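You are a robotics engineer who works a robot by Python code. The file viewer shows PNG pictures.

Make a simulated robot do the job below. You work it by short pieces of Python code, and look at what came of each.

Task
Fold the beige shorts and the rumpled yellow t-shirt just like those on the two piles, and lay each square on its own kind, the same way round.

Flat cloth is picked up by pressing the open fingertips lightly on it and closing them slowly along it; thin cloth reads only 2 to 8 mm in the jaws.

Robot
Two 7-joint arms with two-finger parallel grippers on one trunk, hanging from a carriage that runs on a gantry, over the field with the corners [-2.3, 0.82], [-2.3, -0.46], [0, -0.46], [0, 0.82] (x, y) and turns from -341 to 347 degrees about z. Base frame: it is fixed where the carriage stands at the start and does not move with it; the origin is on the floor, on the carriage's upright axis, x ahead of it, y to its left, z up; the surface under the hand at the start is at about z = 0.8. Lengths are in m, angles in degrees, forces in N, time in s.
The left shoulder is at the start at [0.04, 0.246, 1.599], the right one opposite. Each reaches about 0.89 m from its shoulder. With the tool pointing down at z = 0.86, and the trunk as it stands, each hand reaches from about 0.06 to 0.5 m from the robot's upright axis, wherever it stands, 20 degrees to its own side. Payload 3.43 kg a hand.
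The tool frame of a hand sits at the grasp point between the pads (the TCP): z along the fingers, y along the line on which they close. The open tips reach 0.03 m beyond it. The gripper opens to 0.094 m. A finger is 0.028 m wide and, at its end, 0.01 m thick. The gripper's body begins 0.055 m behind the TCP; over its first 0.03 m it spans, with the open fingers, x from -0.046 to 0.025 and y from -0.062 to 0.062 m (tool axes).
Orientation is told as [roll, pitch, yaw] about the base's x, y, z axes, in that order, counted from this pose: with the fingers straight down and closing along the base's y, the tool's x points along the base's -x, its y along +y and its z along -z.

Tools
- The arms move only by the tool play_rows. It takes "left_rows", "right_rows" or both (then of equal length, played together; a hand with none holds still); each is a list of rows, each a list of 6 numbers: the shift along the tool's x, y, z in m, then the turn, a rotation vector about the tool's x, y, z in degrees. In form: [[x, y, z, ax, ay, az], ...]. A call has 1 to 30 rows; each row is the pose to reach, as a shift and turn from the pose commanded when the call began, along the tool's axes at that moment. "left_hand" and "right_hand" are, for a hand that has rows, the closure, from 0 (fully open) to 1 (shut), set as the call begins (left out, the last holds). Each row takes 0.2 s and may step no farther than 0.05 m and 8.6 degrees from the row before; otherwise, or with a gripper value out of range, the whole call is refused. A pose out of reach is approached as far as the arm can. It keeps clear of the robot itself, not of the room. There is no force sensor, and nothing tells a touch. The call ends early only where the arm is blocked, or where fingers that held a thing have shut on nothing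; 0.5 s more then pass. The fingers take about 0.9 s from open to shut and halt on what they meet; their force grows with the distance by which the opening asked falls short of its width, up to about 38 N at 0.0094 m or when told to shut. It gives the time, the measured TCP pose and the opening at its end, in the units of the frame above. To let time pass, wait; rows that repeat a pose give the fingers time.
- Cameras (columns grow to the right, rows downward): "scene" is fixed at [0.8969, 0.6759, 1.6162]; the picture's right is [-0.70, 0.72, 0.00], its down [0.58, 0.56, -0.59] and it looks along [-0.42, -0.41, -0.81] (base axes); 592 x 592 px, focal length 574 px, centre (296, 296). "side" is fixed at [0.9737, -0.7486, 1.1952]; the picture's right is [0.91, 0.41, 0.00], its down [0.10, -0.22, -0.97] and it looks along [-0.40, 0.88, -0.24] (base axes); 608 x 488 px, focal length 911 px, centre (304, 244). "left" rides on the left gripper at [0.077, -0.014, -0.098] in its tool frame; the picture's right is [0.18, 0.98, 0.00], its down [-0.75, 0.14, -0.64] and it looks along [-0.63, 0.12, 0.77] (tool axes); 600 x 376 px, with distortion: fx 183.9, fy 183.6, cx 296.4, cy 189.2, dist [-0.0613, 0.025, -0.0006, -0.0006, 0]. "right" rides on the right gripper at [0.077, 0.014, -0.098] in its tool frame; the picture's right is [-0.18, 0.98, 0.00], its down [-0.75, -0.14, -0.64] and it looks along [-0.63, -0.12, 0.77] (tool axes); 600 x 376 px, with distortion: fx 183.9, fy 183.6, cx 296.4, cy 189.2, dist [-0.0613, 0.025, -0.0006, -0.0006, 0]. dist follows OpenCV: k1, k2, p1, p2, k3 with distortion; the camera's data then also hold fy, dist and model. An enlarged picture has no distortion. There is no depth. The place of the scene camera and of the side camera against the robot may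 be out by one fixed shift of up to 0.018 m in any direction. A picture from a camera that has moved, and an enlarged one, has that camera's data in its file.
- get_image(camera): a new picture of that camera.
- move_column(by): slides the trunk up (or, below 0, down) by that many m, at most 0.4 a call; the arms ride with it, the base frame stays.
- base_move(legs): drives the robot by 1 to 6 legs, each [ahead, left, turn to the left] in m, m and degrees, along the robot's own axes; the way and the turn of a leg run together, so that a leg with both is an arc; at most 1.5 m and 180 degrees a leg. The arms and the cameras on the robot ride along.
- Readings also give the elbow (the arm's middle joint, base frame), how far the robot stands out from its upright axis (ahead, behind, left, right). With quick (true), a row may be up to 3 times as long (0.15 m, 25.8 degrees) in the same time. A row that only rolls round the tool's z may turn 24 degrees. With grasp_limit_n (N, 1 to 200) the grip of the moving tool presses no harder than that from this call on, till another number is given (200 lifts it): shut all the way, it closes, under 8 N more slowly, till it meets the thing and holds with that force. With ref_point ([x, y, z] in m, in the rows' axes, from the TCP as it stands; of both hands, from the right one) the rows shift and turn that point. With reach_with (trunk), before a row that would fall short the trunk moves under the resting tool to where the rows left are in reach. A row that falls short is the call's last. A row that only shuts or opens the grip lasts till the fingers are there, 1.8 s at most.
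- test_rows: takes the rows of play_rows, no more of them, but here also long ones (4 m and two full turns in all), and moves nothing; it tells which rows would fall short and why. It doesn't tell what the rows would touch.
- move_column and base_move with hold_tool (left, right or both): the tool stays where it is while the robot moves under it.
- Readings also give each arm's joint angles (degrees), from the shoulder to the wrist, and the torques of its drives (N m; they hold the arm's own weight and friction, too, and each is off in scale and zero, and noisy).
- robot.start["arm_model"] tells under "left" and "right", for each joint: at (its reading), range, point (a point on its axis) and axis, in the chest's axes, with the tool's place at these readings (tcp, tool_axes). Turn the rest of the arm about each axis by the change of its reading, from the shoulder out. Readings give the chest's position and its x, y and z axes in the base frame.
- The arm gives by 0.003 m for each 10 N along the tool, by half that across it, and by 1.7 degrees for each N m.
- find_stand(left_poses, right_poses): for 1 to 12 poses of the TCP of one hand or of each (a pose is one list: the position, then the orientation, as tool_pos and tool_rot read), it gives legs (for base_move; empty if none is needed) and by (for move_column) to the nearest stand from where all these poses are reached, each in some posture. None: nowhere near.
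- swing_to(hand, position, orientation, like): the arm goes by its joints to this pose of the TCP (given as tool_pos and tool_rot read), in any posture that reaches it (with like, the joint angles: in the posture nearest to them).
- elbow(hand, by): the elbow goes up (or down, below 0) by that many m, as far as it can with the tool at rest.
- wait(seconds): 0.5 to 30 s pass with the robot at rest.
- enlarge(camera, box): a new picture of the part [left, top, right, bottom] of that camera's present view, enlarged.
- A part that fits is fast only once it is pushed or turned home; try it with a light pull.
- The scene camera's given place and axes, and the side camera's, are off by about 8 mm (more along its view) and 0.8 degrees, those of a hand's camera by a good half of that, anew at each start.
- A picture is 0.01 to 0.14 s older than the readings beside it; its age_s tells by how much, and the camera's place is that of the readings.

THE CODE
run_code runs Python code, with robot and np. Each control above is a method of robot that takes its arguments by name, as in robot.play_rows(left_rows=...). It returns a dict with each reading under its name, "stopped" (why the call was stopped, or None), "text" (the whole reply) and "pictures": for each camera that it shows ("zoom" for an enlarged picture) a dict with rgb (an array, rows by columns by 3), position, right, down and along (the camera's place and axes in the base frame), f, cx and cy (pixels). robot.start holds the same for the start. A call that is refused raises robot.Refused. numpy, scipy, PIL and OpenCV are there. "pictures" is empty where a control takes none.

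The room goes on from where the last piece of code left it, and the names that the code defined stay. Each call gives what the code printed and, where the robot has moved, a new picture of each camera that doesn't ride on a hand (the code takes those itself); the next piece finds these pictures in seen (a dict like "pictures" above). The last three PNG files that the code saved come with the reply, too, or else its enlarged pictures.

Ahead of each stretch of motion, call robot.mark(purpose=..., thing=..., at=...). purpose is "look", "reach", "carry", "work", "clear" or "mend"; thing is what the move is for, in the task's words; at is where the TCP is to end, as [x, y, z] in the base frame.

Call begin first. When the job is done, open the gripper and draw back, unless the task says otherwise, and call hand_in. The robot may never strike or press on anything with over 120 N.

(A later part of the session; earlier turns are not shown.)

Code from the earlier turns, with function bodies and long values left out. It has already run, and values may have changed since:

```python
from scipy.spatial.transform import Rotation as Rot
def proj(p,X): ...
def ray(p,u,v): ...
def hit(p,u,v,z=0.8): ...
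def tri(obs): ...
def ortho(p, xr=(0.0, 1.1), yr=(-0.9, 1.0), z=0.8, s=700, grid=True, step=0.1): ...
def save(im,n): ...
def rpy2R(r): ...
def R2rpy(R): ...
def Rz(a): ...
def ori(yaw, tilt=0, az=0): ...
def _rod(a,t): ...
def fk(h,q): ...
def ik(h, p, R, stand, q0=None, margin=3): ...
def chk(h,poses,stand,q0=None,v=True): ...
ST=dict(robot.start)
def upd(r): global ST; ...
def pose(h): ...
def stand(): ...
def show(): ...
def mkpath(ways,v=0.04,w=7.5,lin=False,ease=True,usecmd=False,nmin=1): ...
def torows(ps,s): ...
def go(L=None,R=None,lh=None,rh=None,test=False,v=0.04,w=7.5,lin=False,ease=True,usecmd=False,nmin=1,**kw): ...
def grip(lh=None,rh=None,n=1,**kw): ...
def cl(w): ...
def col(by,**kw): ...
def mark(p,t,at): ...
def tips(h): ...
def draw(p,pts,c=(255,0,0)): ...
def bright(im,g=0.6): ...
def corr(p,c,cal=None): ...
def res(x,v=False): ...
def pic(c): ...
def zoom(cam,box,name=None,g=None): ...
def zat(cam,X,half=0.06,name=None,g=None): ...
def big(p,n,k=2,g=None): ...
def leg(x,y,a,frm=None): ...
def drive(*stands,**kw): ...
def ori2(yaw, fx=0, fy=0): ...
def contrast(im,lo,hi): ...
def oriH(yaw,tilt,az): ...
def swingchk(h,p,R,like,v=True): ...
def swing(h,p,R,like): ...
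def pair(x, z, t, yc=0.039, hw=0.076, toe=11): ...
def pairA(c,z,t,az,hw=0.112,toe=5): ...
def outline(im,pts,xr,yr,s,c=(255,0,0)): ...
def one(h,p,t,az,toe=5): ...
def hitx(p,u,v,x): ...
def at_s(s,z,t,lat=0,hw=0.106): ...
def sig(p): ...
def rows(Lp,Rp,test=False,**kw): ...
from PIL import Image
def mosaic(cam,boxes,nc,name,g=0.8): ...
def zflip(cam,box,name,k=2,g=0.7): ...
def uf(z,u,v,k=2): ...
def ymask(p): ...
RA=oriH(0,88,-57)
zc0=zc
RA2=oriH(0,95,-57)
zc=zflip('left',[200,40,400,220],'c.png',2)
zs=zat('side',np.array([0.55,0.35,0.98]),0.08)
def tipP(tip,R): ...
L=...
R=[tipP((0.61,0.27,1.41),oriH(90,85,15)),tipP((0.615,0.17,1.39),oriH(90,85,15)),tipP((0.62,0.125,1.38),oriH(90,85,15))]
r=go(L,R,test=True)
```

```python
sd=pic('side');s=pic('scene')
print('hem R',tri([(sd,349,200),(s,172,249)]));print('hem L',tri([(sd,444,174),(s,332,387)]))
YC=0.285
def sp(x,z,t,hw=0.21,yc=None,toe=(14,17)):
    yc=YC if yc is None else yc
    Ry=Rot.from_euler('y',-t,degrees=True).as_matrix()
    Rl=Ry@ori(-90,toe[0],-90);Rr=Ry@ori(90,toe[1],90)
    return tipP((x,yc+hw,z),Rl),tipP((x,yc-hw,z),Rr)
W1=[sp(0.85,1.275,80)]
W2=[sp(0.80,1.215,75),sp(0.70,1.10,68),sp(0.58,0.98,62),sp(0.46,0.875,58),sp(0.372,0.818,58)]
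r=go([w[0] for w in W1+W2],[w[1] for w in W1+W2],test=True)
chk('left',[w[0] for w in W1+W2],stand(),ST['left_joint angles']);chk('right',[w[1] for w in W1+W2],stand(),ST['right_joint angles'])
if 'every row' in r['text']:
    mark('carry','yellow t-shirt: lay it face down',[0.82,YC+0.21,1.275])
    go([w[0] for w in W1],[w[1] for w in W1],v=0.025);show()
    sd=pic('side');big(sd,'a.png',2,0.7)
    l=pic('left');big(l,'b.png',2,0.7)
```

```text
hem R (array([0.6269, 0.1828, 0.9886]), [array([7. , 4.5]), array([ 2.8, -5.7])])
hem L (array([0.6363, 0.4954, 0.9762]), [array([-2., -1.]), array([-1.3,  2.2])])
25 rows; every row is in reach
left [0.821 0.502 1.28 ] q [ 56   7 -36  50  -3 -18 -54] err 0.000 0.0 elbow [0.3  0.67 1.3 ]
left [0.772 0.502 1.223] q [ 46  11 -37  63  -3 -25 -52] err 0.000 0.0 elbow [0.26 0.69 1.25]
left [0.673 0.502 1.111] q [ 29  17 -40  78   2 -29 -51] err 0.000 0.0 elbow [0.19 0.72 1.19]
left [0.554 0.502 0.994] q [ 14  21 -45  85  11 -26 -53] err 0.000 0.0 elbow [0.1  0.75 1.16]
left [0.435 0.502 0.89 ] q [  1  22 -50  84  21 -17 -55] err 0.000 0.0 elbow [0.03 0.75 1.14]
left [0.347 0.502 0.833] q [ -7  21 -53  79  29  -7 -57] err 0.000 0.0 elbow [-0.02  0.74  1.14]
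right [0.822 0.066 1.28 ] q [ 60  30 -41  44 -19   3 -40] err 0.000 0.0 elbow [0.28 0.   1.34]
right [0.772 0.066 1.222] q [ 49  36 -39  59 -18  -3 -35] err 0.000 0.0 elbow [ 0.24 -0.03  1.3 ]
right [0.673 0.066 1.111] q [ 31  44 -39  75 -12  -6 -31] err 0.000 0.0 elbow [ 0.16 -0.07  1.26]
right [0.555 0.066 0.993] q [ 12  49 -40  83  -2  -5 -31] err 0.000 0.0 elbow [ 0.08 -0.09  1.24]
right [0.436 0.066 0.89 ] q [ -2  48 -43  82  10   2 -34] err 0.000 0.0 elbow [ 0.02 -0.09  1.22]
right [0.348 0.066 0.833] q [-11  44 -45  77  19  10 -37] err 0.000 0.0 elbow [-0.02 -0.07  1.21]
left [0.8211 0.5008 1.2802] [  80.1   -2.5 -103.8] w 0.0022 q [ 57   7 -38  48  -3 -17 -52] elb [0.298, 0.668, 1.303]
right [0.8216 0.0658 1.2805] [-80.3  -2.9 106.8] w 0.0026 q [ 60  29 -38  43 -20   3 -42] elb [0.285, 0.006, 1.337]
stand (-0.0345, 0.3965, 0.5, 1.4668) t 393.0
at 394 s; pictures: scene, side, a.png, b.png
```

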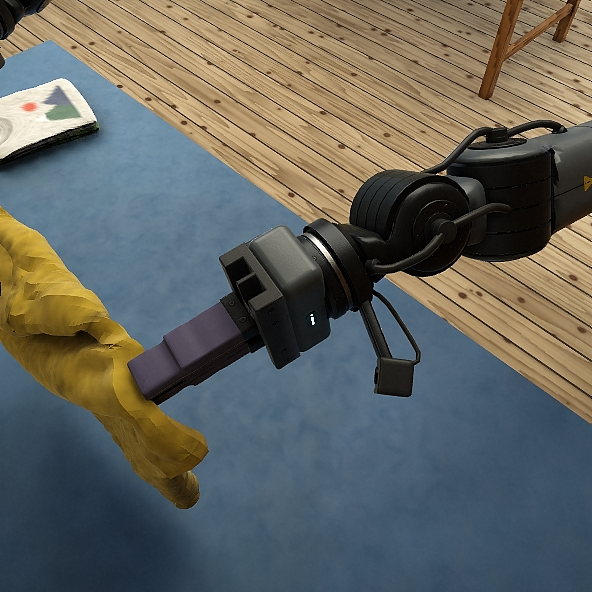

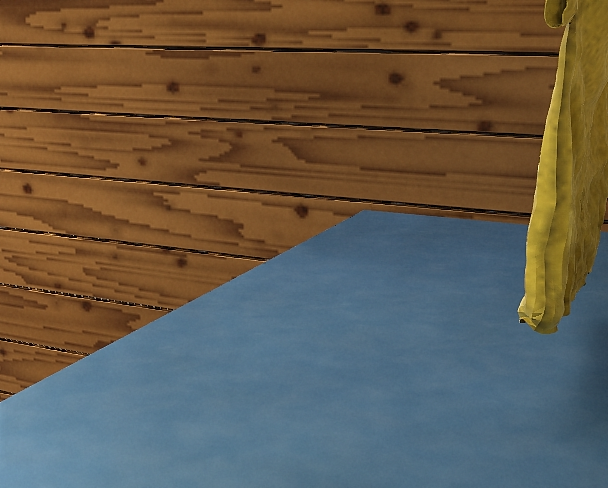

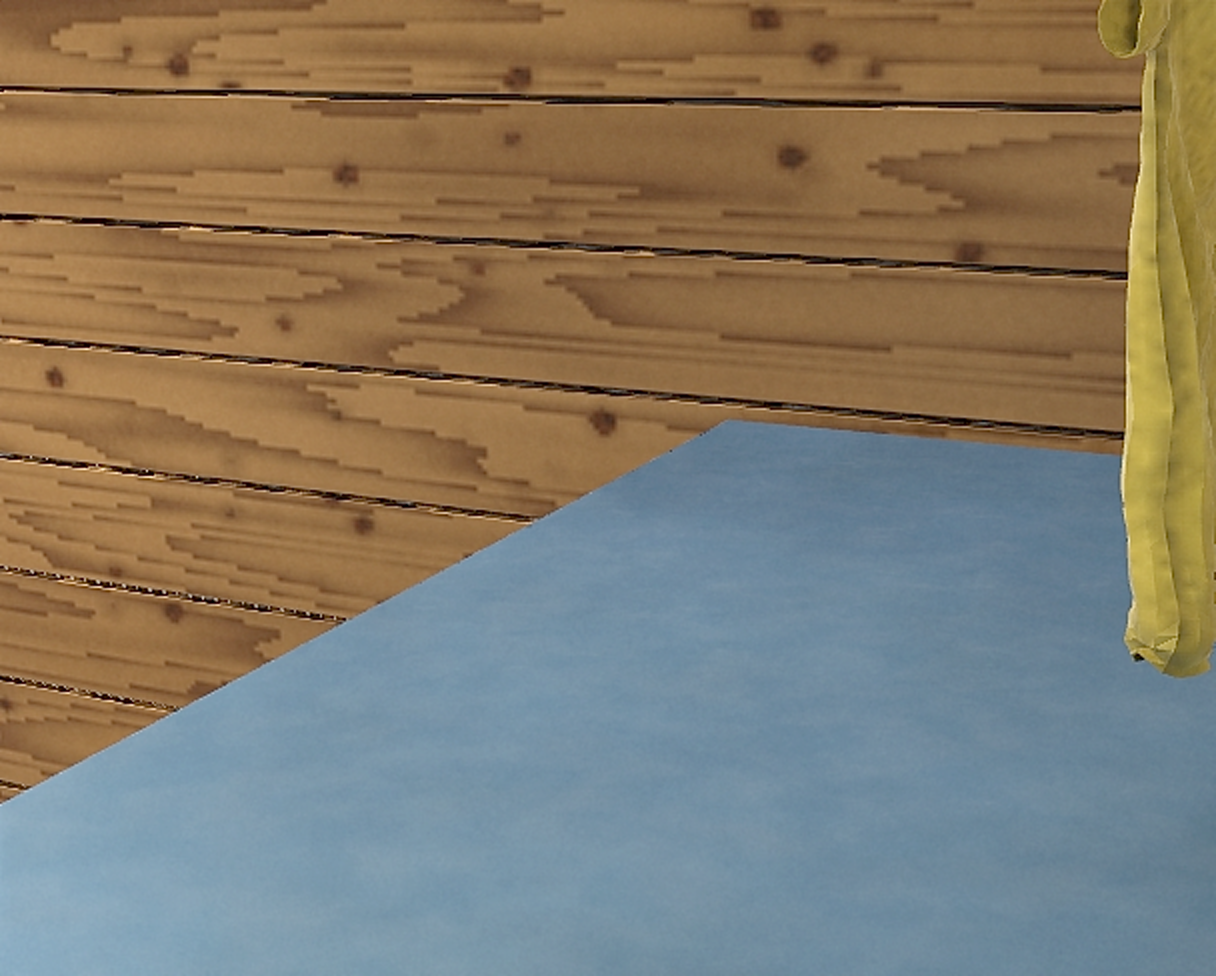

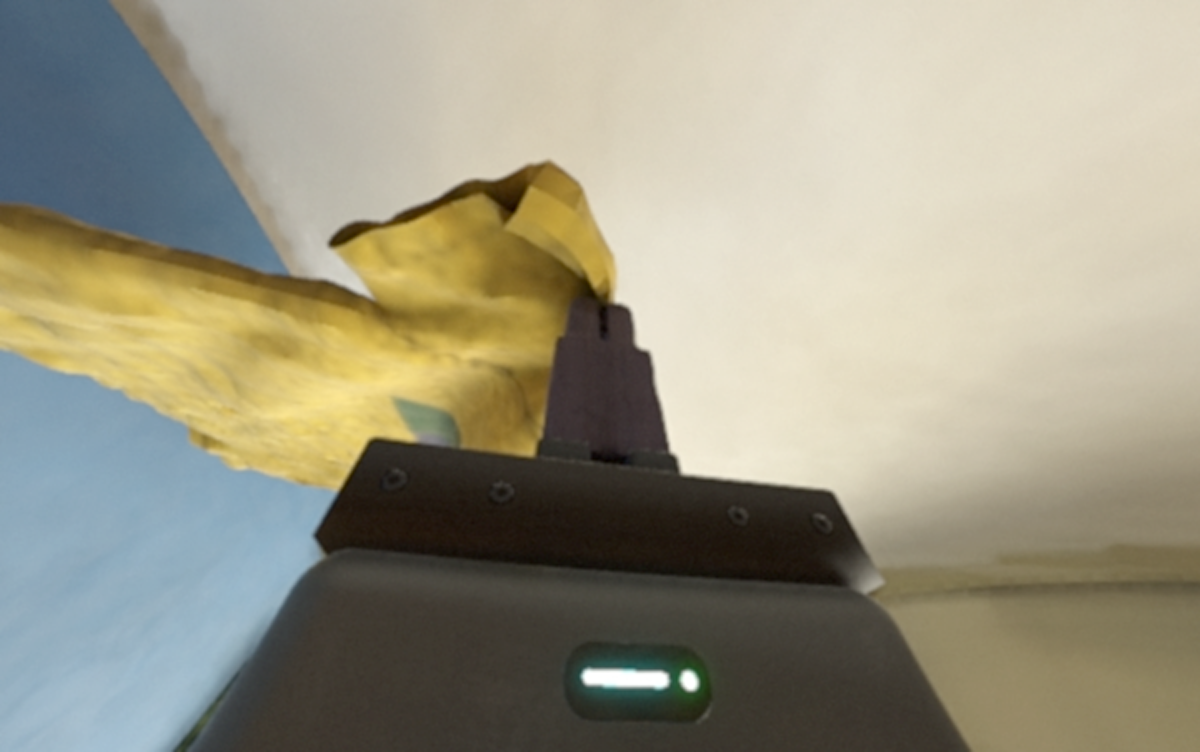

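```python
W2=[sp(0.853,1.225,76),sp(0.815,1.165,72),sp(0.72,1.075,66),sp(0.60,0.965,60),sp(0.49,0.865,55),sp(0.41,0.82,52)]
r=go([w[0] for w in W2],[w[1] for w in W2],test=True)
if 'every row' in r['text']:
    mark('carry','yellow t-shirt: lay it face down',[0.39,YC+0.21,0.84])
    go([w[0] for w in W2],[w[1] for w in W2],v=0.04);show()
    zs=zat('side',np.array([0.58,0.28,0.82]),0.28);big(zs,'a.png',2,0.7)
    s=pic('scene');save(ortho(s,(0.28,0.92),(-0.05,0.62),0.806,1700,True,0.05),'b.png')
```

```text
18 rows; every row is in reach
left [0.3876 0.5033 0.8368] [  53.1   -8.7 -101.4] w 0.0022 q [ -2  21 -50  79  19 -15 -54] elb [0.006, 0.741, 1.141]
right [0.3892 0.0681 0.836 ] [-53.6 -10.5 103.3] w 0.0026 q [ -7  43 -38  76   5   4 -38] elb [0.001, -0.063, 1.204]
stand (-0.0345, 0.3965, 0.5, 1.4674) t 399.8
at 400 s; pictures: scene, side, a.png, b.png
```

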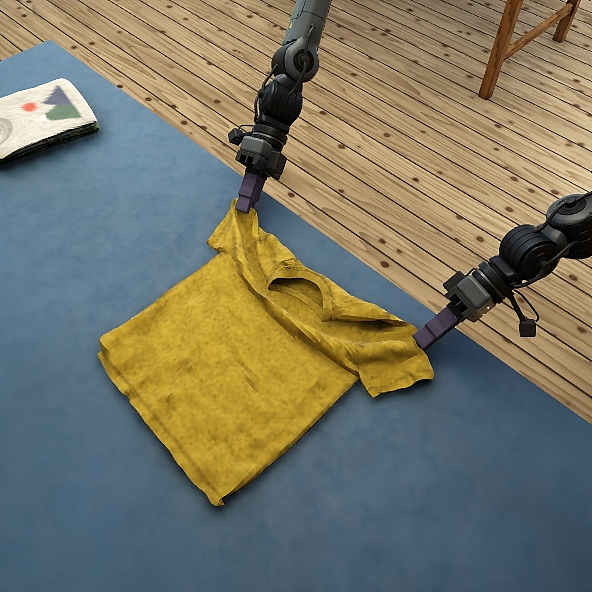

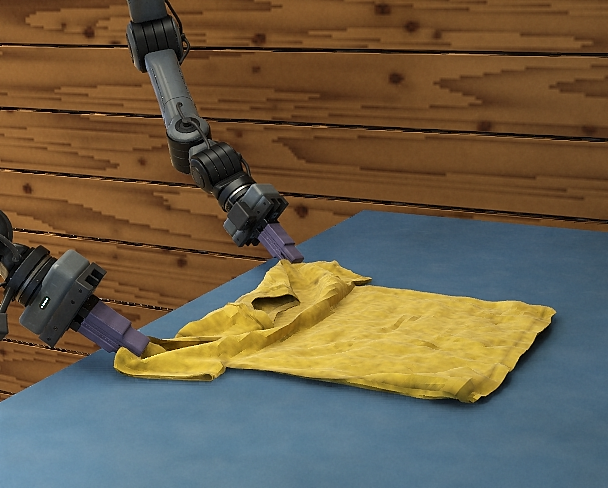

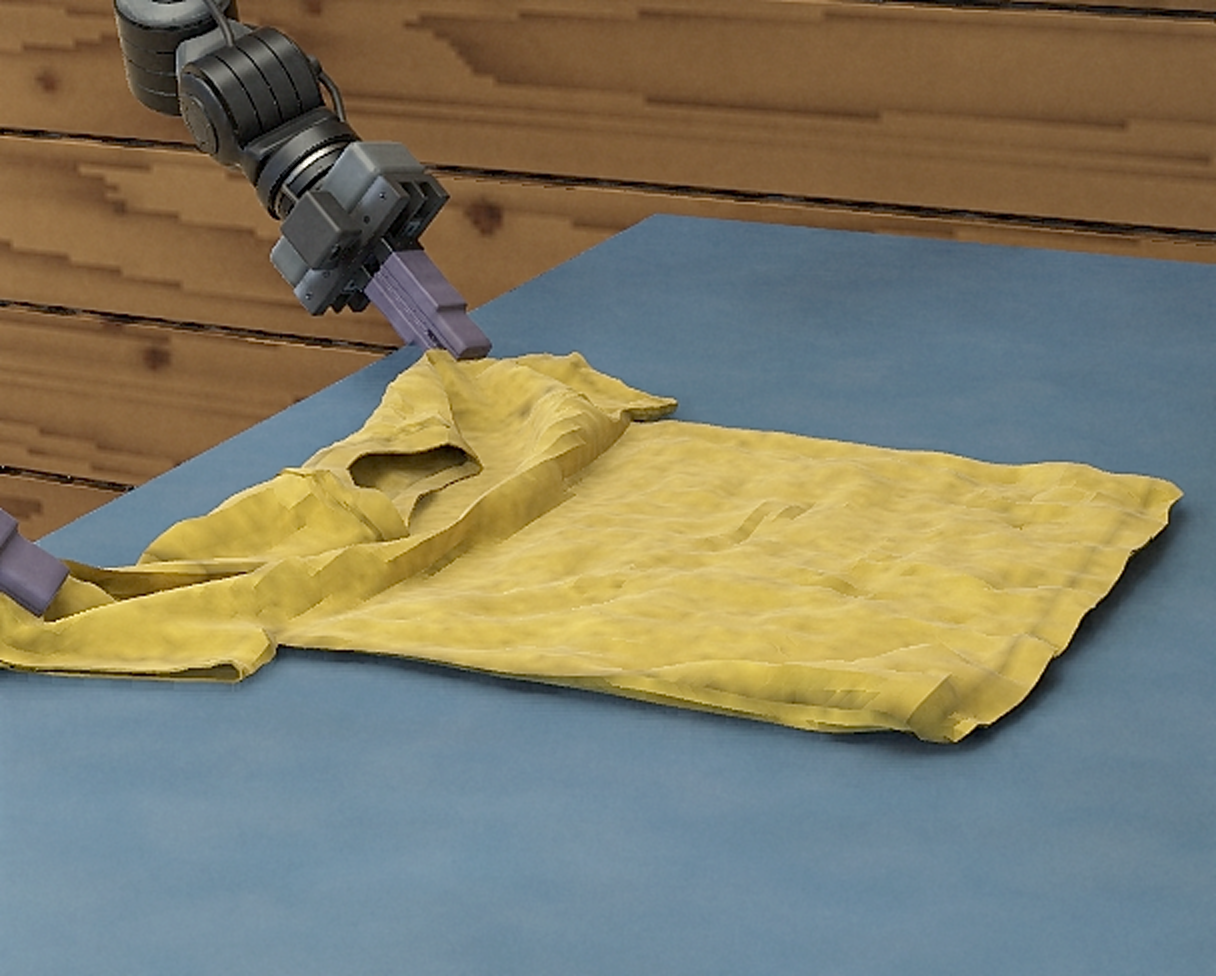

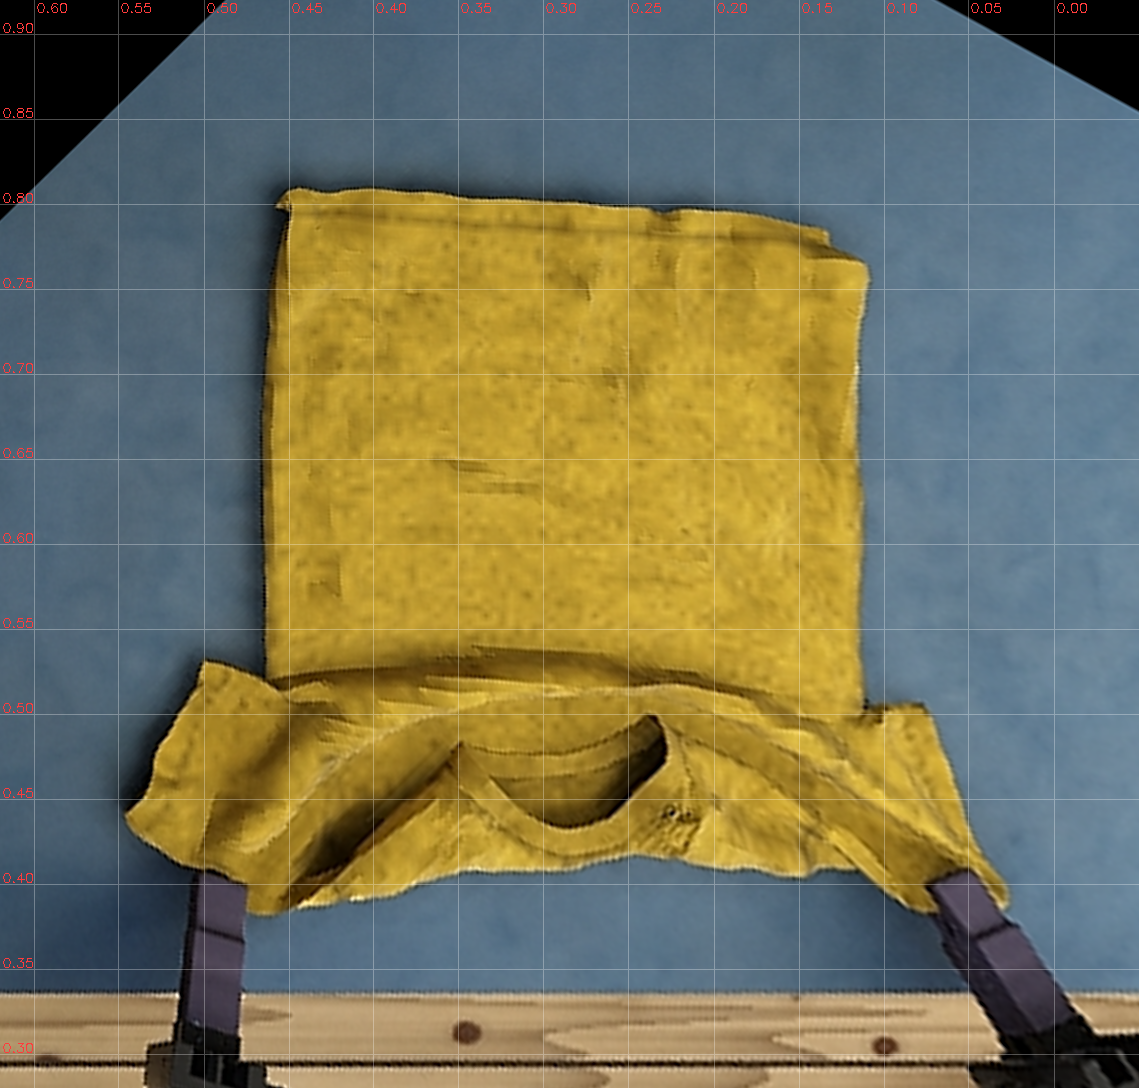

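```python
z=zat('scene',np.array([0.46,0.29,0.82]),0.14);big(z,'a.png',2,0.7)
zs=zat('side',np.array([0.46,0.29,0.82]),0.09);big(zs,'b.png',2,0.7)
l=pic('left');rr=pic('right')
Image.fromarray(np.vstack([l['rgb'],rr['rgb']])).resize((1200,1504),Image.LANCZOS).save('c.png')
```

```text
at 400 s; pictures: a.png, b.png, c.png
```

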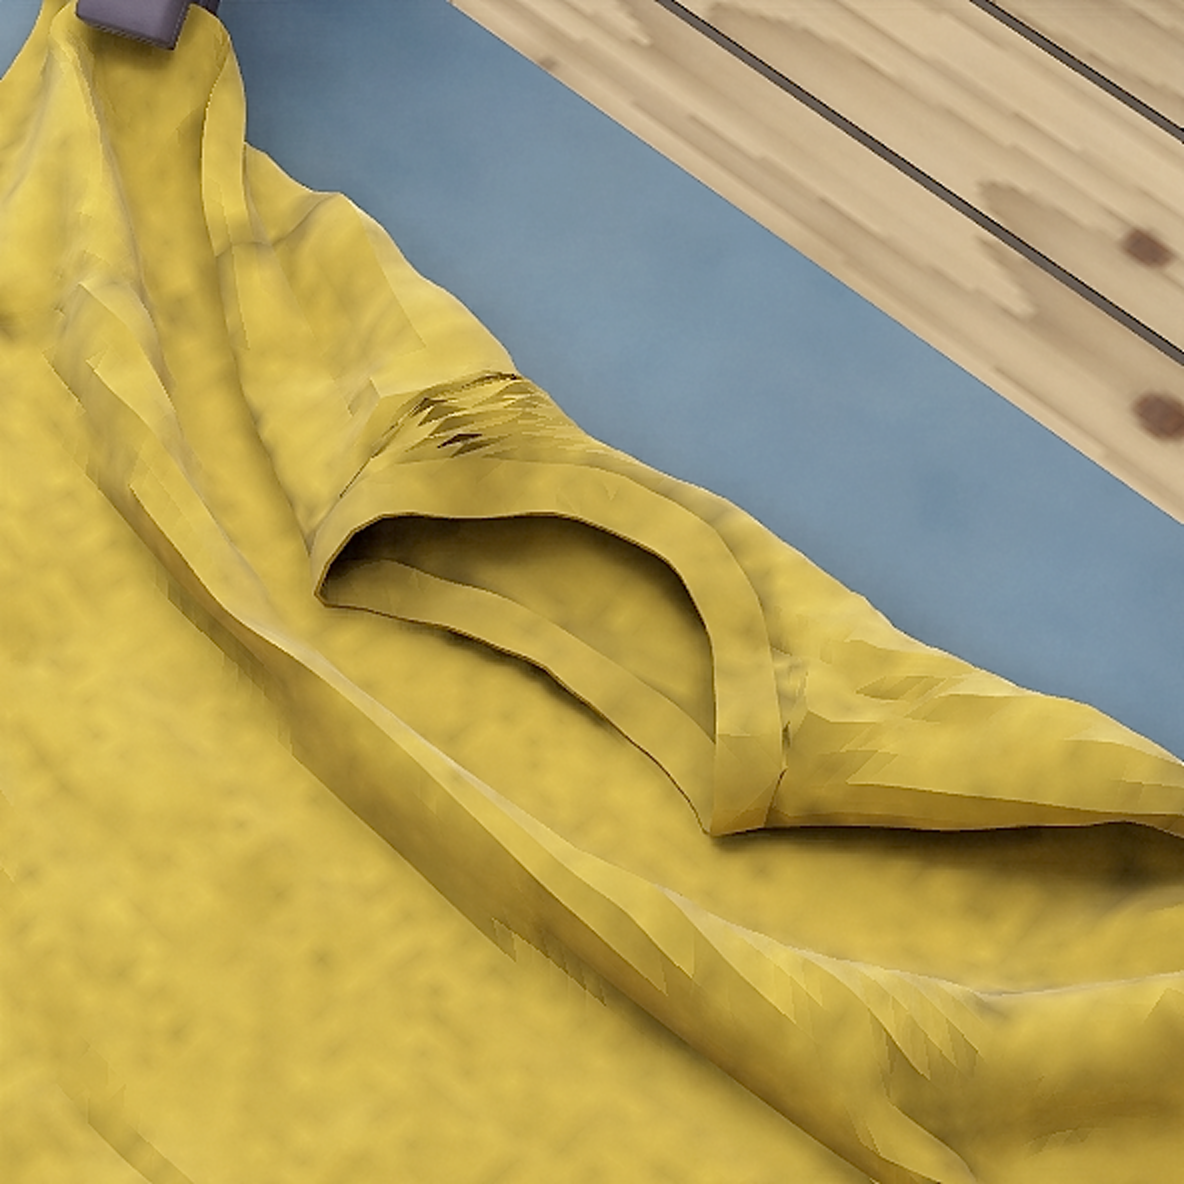

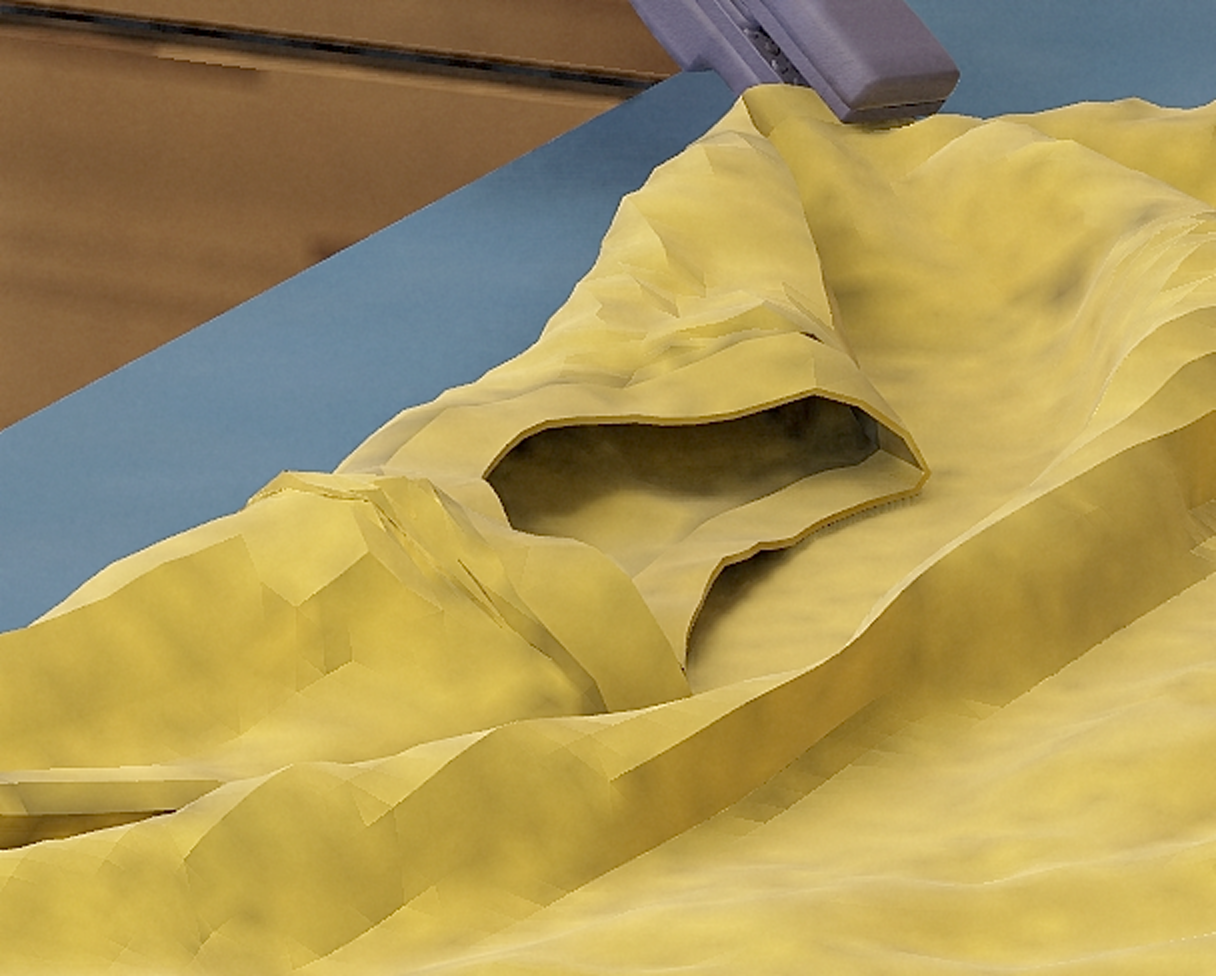

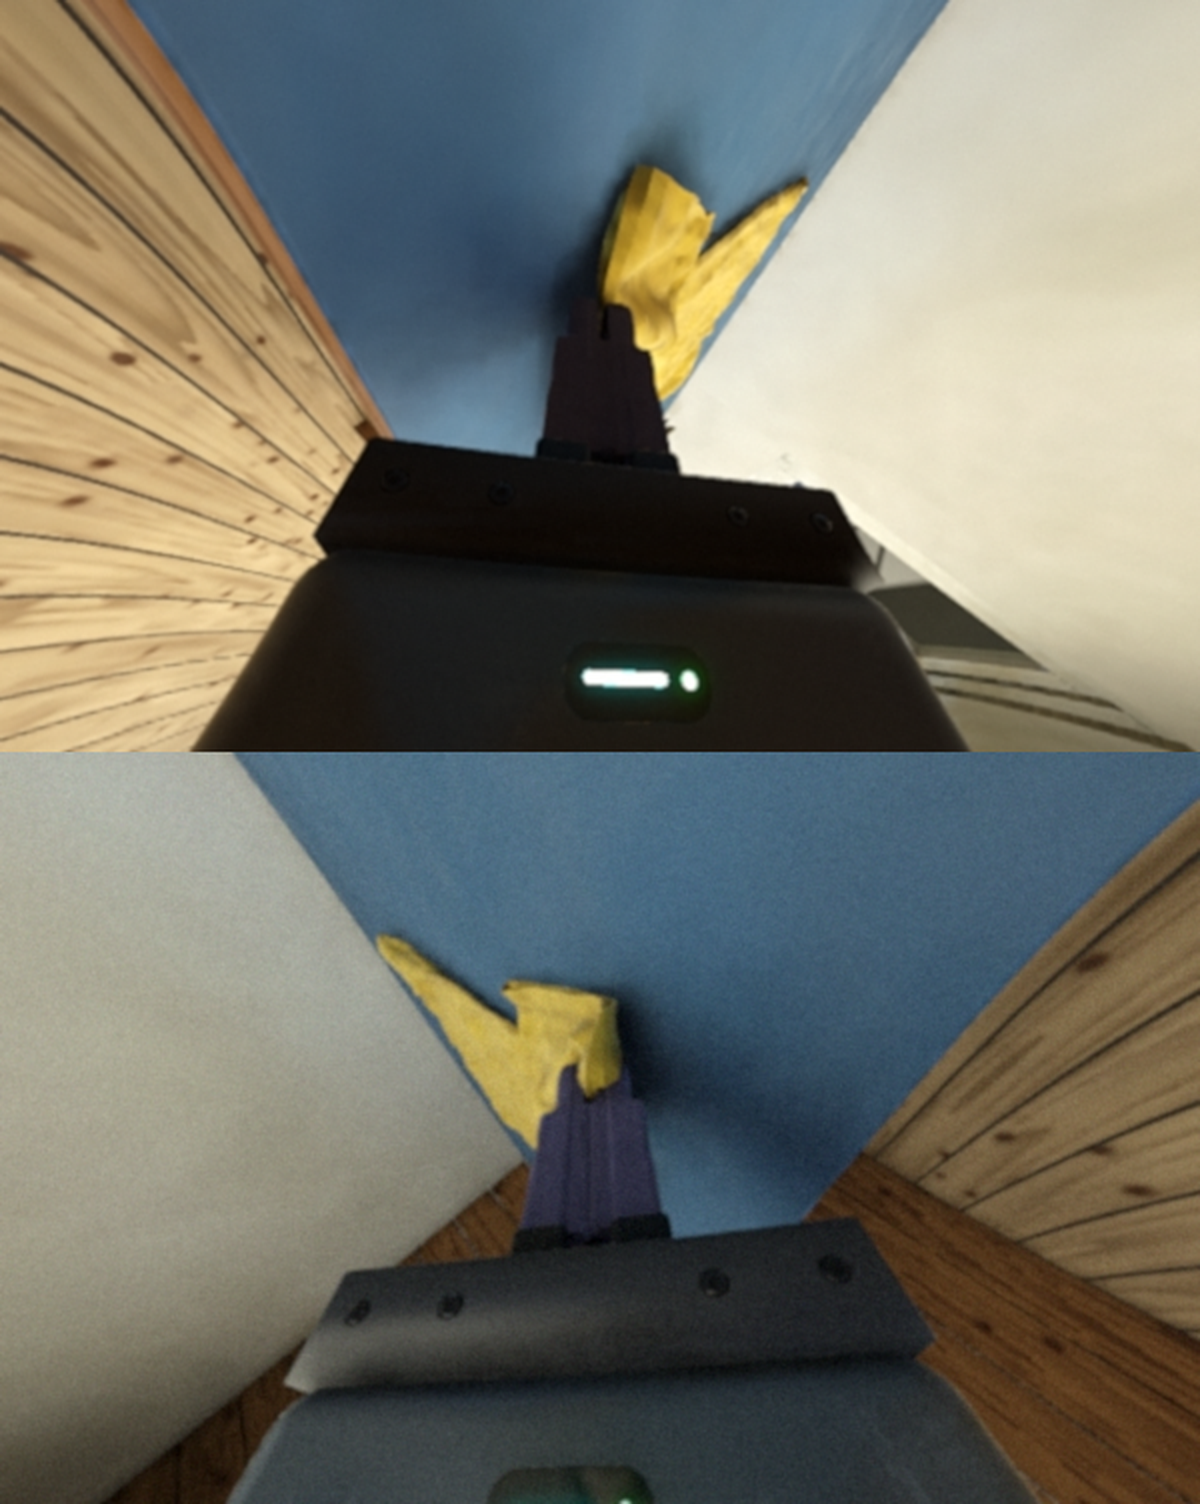

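```python
print('neck L',tri([(z,712/2,833/2),(zs,928/2,478/2)]))
print('neck R',tri([(z,318/2,597/2),(zs,690/2,690/2)]))
print('back collar',tri([(z,545/2,665/2),(zs,722/2,562/2)]))
print('arch',tri([(z,712/2,735/2),(zs,878/2,425/2)]))
print('ridge',tri([(z,250/2,620/2),(zs,830/2,665/2)]))
for zz in (0.812,0.822):
    print('L seam',[np.round(hit(z,u/2,v/2,zz),3) for u,v in ((780,826),(850,826),(950,830),(1100,822))])
    print('R seam',[np.round(hit(z,u/2,v/2,zz),3) for u,v in ((310,545),(270,470),(240,380),(215,260))])
print('fold',[np.round(hit(z,u/2,v/2,0.82),3) for u,v in ((1000,680),(700,490),(440,290))])
st=stand();st2=(st[0],st[1],st[2],1.365)
PL=[tipP((0.452,0.383,0.815),oriH(-90,-18,30)),tipP((0.40,0.385,0.86),oriH(-90,10,5)),tipP((0.325,0.385,0.82),oriH(-90,45,-20))]
PR=[tipP((0.458,0.198,0.815),oriH(90,-18,-30)),tipP((0.40,0.196,0.86),oriH(90,10,-5)),tipP((0.325,0.196,0.82),oriH(90,45,20))]
chk('left',PL,st2,ST['left_joint angles']);chk('right',PR,st2,ST['right_joint angles'])
```

```text
neck L (array([0.484 , 0.3503, 0.8078]), [array([-0.3,  0.6]), array([-0.8, -0.5])])
neck R (array([0.5001, 0.2373, 0.8107]), [array([ 1.4, -2.8]), array([4.5, 2.9])])
back collar (array([0.478 , 0.2909, 0.8112]), [array([ 0.1, -0.3]), array([0.4, 0.3])])
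arch (array([0.4762, 0.3395, 0.8211]), [array([-4.8,  9.8]), array([-13.8,  -9.2])])
ridge (array([0.5213, 0.2357, 0.8185]), [array([ 0.2, -0.5]), array([0.7, 0.5])])
L seam [array([0.473, 0.362, 0.812]), array([0.462, 0.373, 0.812]), array([0.447, 0.39 , 0.812]), array([0.421, 0.414, 0.812])]
R seam [array([0.493, 0.226, 0.812]), array([0.484, 0.202, 0.812]), array([0.469, 0.176, 0.812]), array([0.446, 0.143, 0.812])]
L seam [array([0.479, 0.366, 0.822]), array([0.468, 0.377, 0.822]), array([0.452, 0.394, 0.822]), array([0.427, 0.417, 0.822])]
R seam [array([0.498, 0.232, 0.822]), array([0.489, 0.209, 0.822]), array([0.474, 0.183, 0.822]), array([0.452, 0.15 , 0.822])]
fold [array([0.411, 0.374, 0.82 ]), array([0.419, 0.286, 0.82 ]), array([0.418, 0.196, 0.82 ])]
left [0.46  0.388 0.844] q [ 27 -19  -5  53 -17 -96 -28] err 0.000 0.0 elbow [0.18 0.53 1.09]
left [0.395 0.385 0.89 ] q [ 11  -2 -35  91 -27 -94 -24] err 0.000 0.0 elbow [0.09 0.61 1.04]
left [0.305 0.392 0.841] q [  7  24 -79 103  43 -49 -69] err 0.000 0.0 elbow [0.05 0.75 1.05]
right [0.466 0.193 0.844] q [ 59  22 -78  46 -81  -6  51] err 0.000 0.0 elbow [0.29 0.06 1.2 ]
right [0.395 0.196 0.89 ] q [ 51  43 -78 102 -74 -39  56] err 0.000 0.0 elbow [ 0.22 -0.06  1.2 ]
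right [0.305 0.189 0.841] q [ 25  60 -98 115  32 -37 -37] err 0.000 0.0 elbow [ 0.09 -0.13  1.18]
at 400 s; pictures: none, as the robot has not moved
```

```python
RLp=oriH(-90,-16,36);RRp=oriH(90,-16,-28)
TL=np.array([0.455,0.374,0.8125]);TR=np.array([0.4775,0.208,0.8125])
a,b=sp(0.375,0.84,52)
a2,b2=sp(0.385,0.91,30,hw=0.17)
L=[a,a2,tipP(TL+[0,0,0.145],RLp)];R=[b,b2,tipP(TR+[0,0,0.145],RRp)]
r=go(L,R,test=True)
if 'every row' in r['text']:
    mark('clear','yellow t-shirt sleeves',list(a[0]))
    grip(lh=cl(0.026),rh=cl(0.026))
    mark('reach','yellow t-shirt shoulder seams',list(TL))
    go(L,R)
    col(-0.10);show()
    l=pic('left');rr=pic('right')
    Image.fromarray(np.vstack([l['rgb'],rr['rgb']])).resize((1200,1504),Image.LANCZOS).save('c.png')
    s=pic('scene');save(ortho(s,(0.28,0.92),(-0.05,0.62),0.806,1700,True,0.05),'b.png')
    zs=zat('side',np.array([0.46,0.29,0.83]),0.1);big(zs,'a.png',2,0.7)
```

```text
14 rows; every row is in reach
widths 0.0259 0.0259
right off by [-0.0014  0.0011 -0.0037]
left [0.4624 0.3777 0.8857] [-16.1   0.3 -53.9] w 0.0263 q [ 64  -6 -81  34 -80  -8  71] elb [0.304, 0.582, 1.225]
right [0.4844 0.2051 0.8835] [16.3  0.3 62.4] w 0.0266 q [ 64  21 -80  48 -84  -5  53] elb [0.303, 0.063, 1.227]
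stand (-0.0345, 0.3965, 0.5, 1.3667) t 408.4
at 408 s; pictures: scene, side, c.png, b.png, a.png
```

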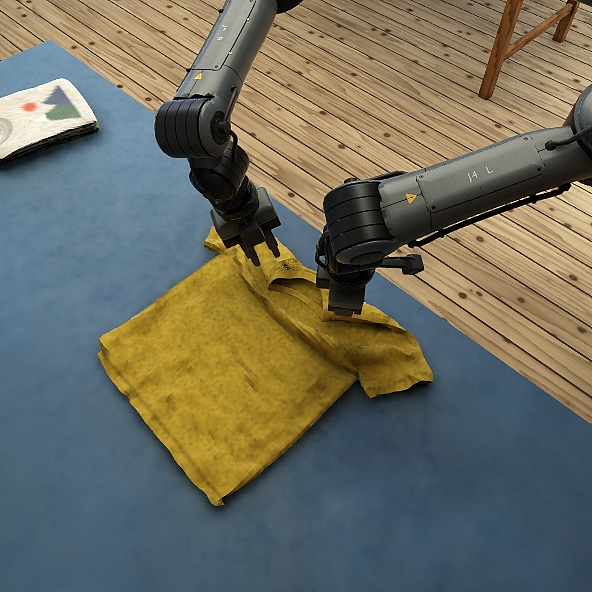

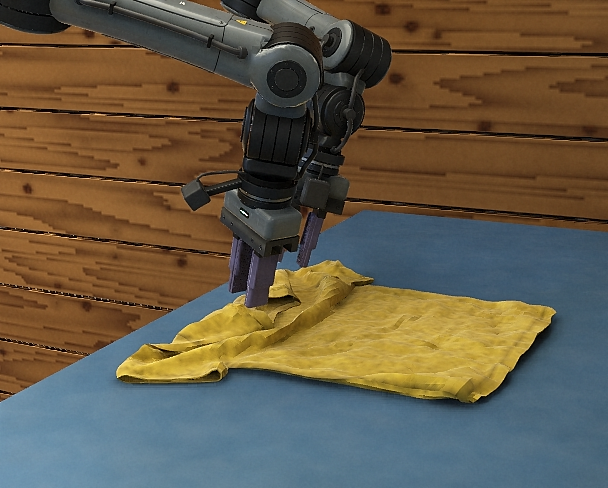

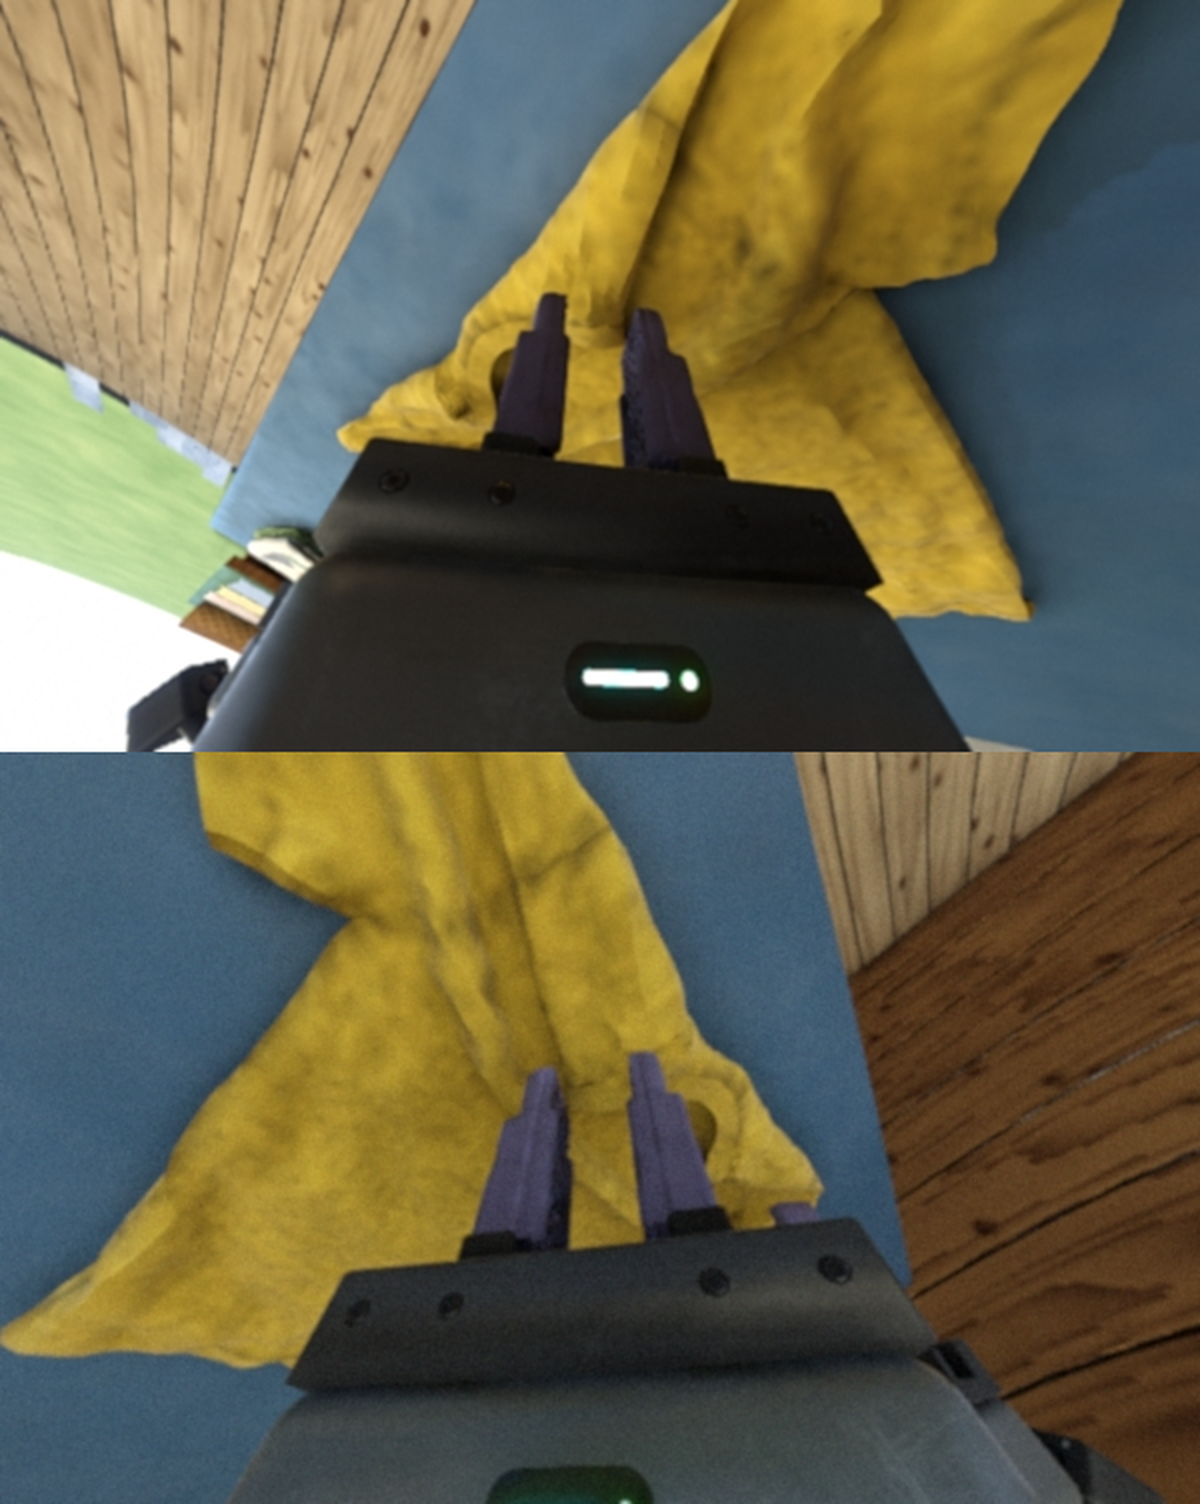

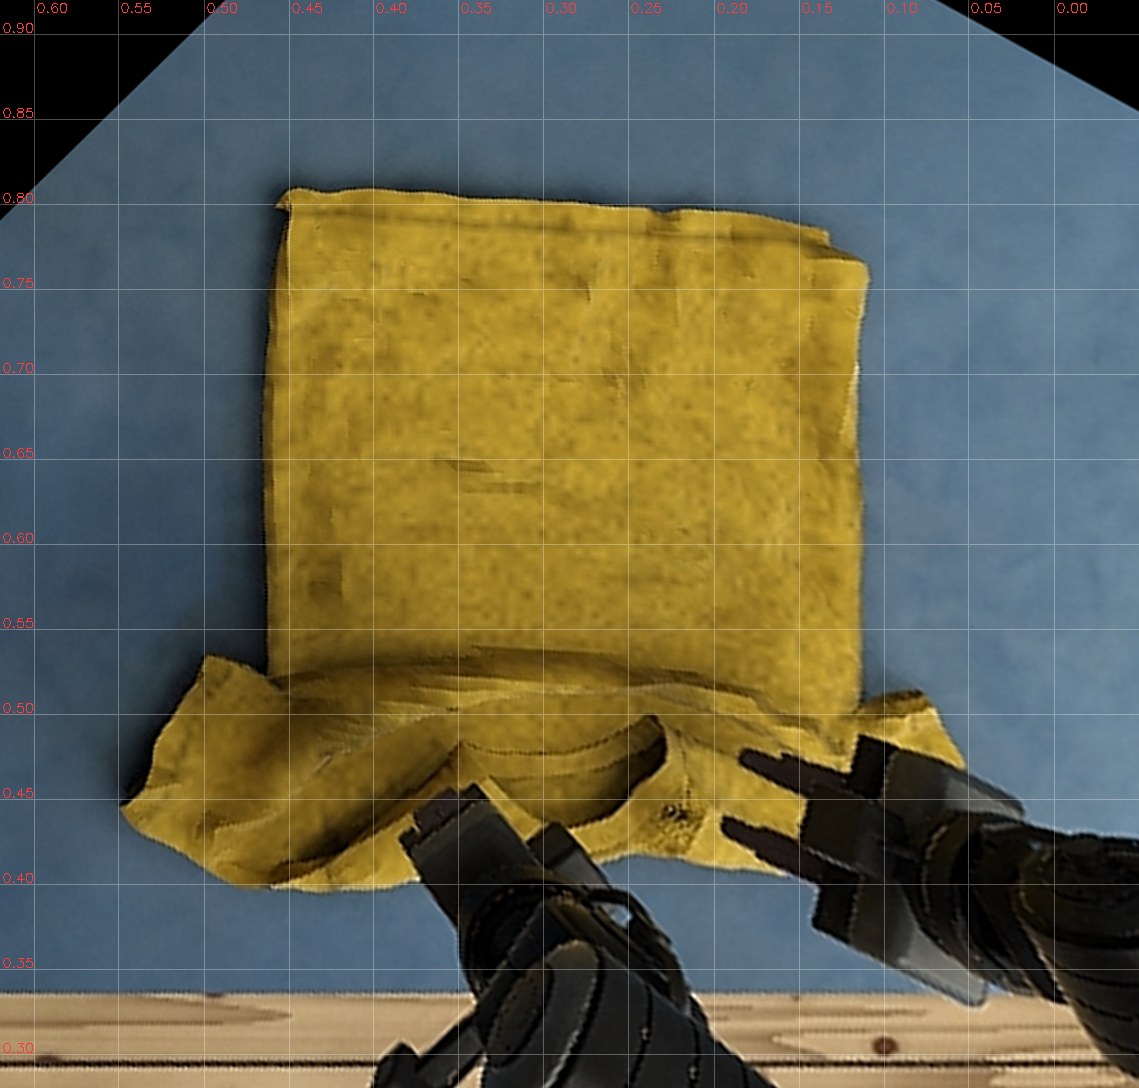

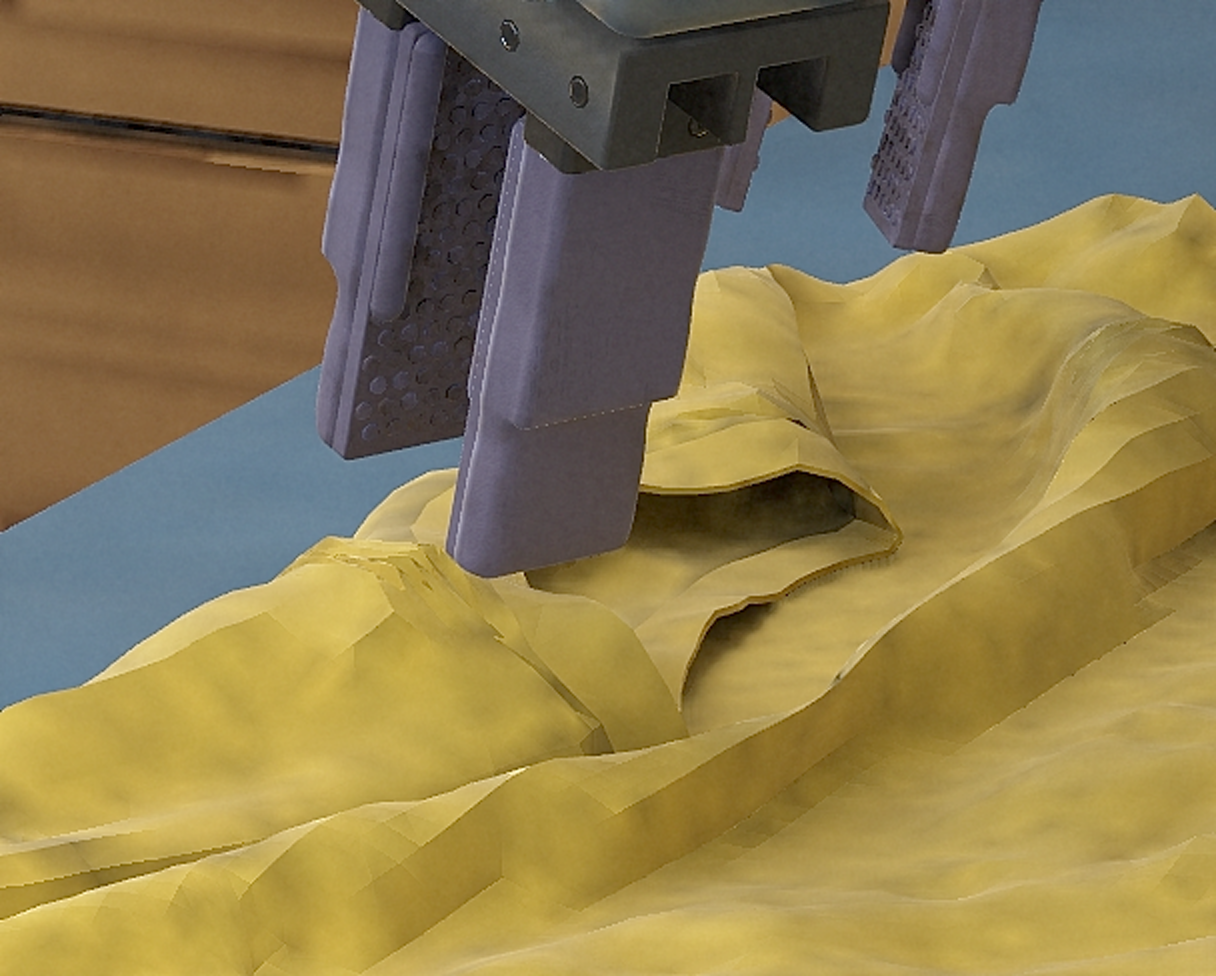

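```python
def fing(T,R,w):
    out=[]
    for s in (-1,1):
        for yy in (w/2,w/2+0.01):
            for xx in (-0.014,0.014): out.append(T+R[:,1]*s*yy+R[:,0]*xx)
    return out
import cv2
ims=[]
for cam,T,R_ in (('left',TL,RLp),('right',TR,RRp)):
    q=zat(cam,T,0.05);a=(255*(q['rgb']/255.)**0.8).astype(np.uint8).copy()
    for X in fing(T,R_,0.026):
        u,v=proj(q,X);cv2.circle(a,(int(u),int(v)),3,(255,0,0),-1)
    ims.append(a)
Image.fromarray(np.vstack(ims)).resize((1200,1504),Image.LANCZOS).save('c.png')
print(np.round(fing(TR,RRp,0.026),4))
```

```text
[[0.4951 0.2145 0.8089]
 [0.482  0.1898 0.8089]
 [0.5036 0.21   0.8062]
 [0.4904 0.1853 0.8062]
 [0.473  0.2262 0.8161]
 [0.4599 0.2015 0.8161]
 [0.4646 0.2307 0.8188]
 [0.4514 0.206  0.8188]]
at 408 s; pictures: c.png
```

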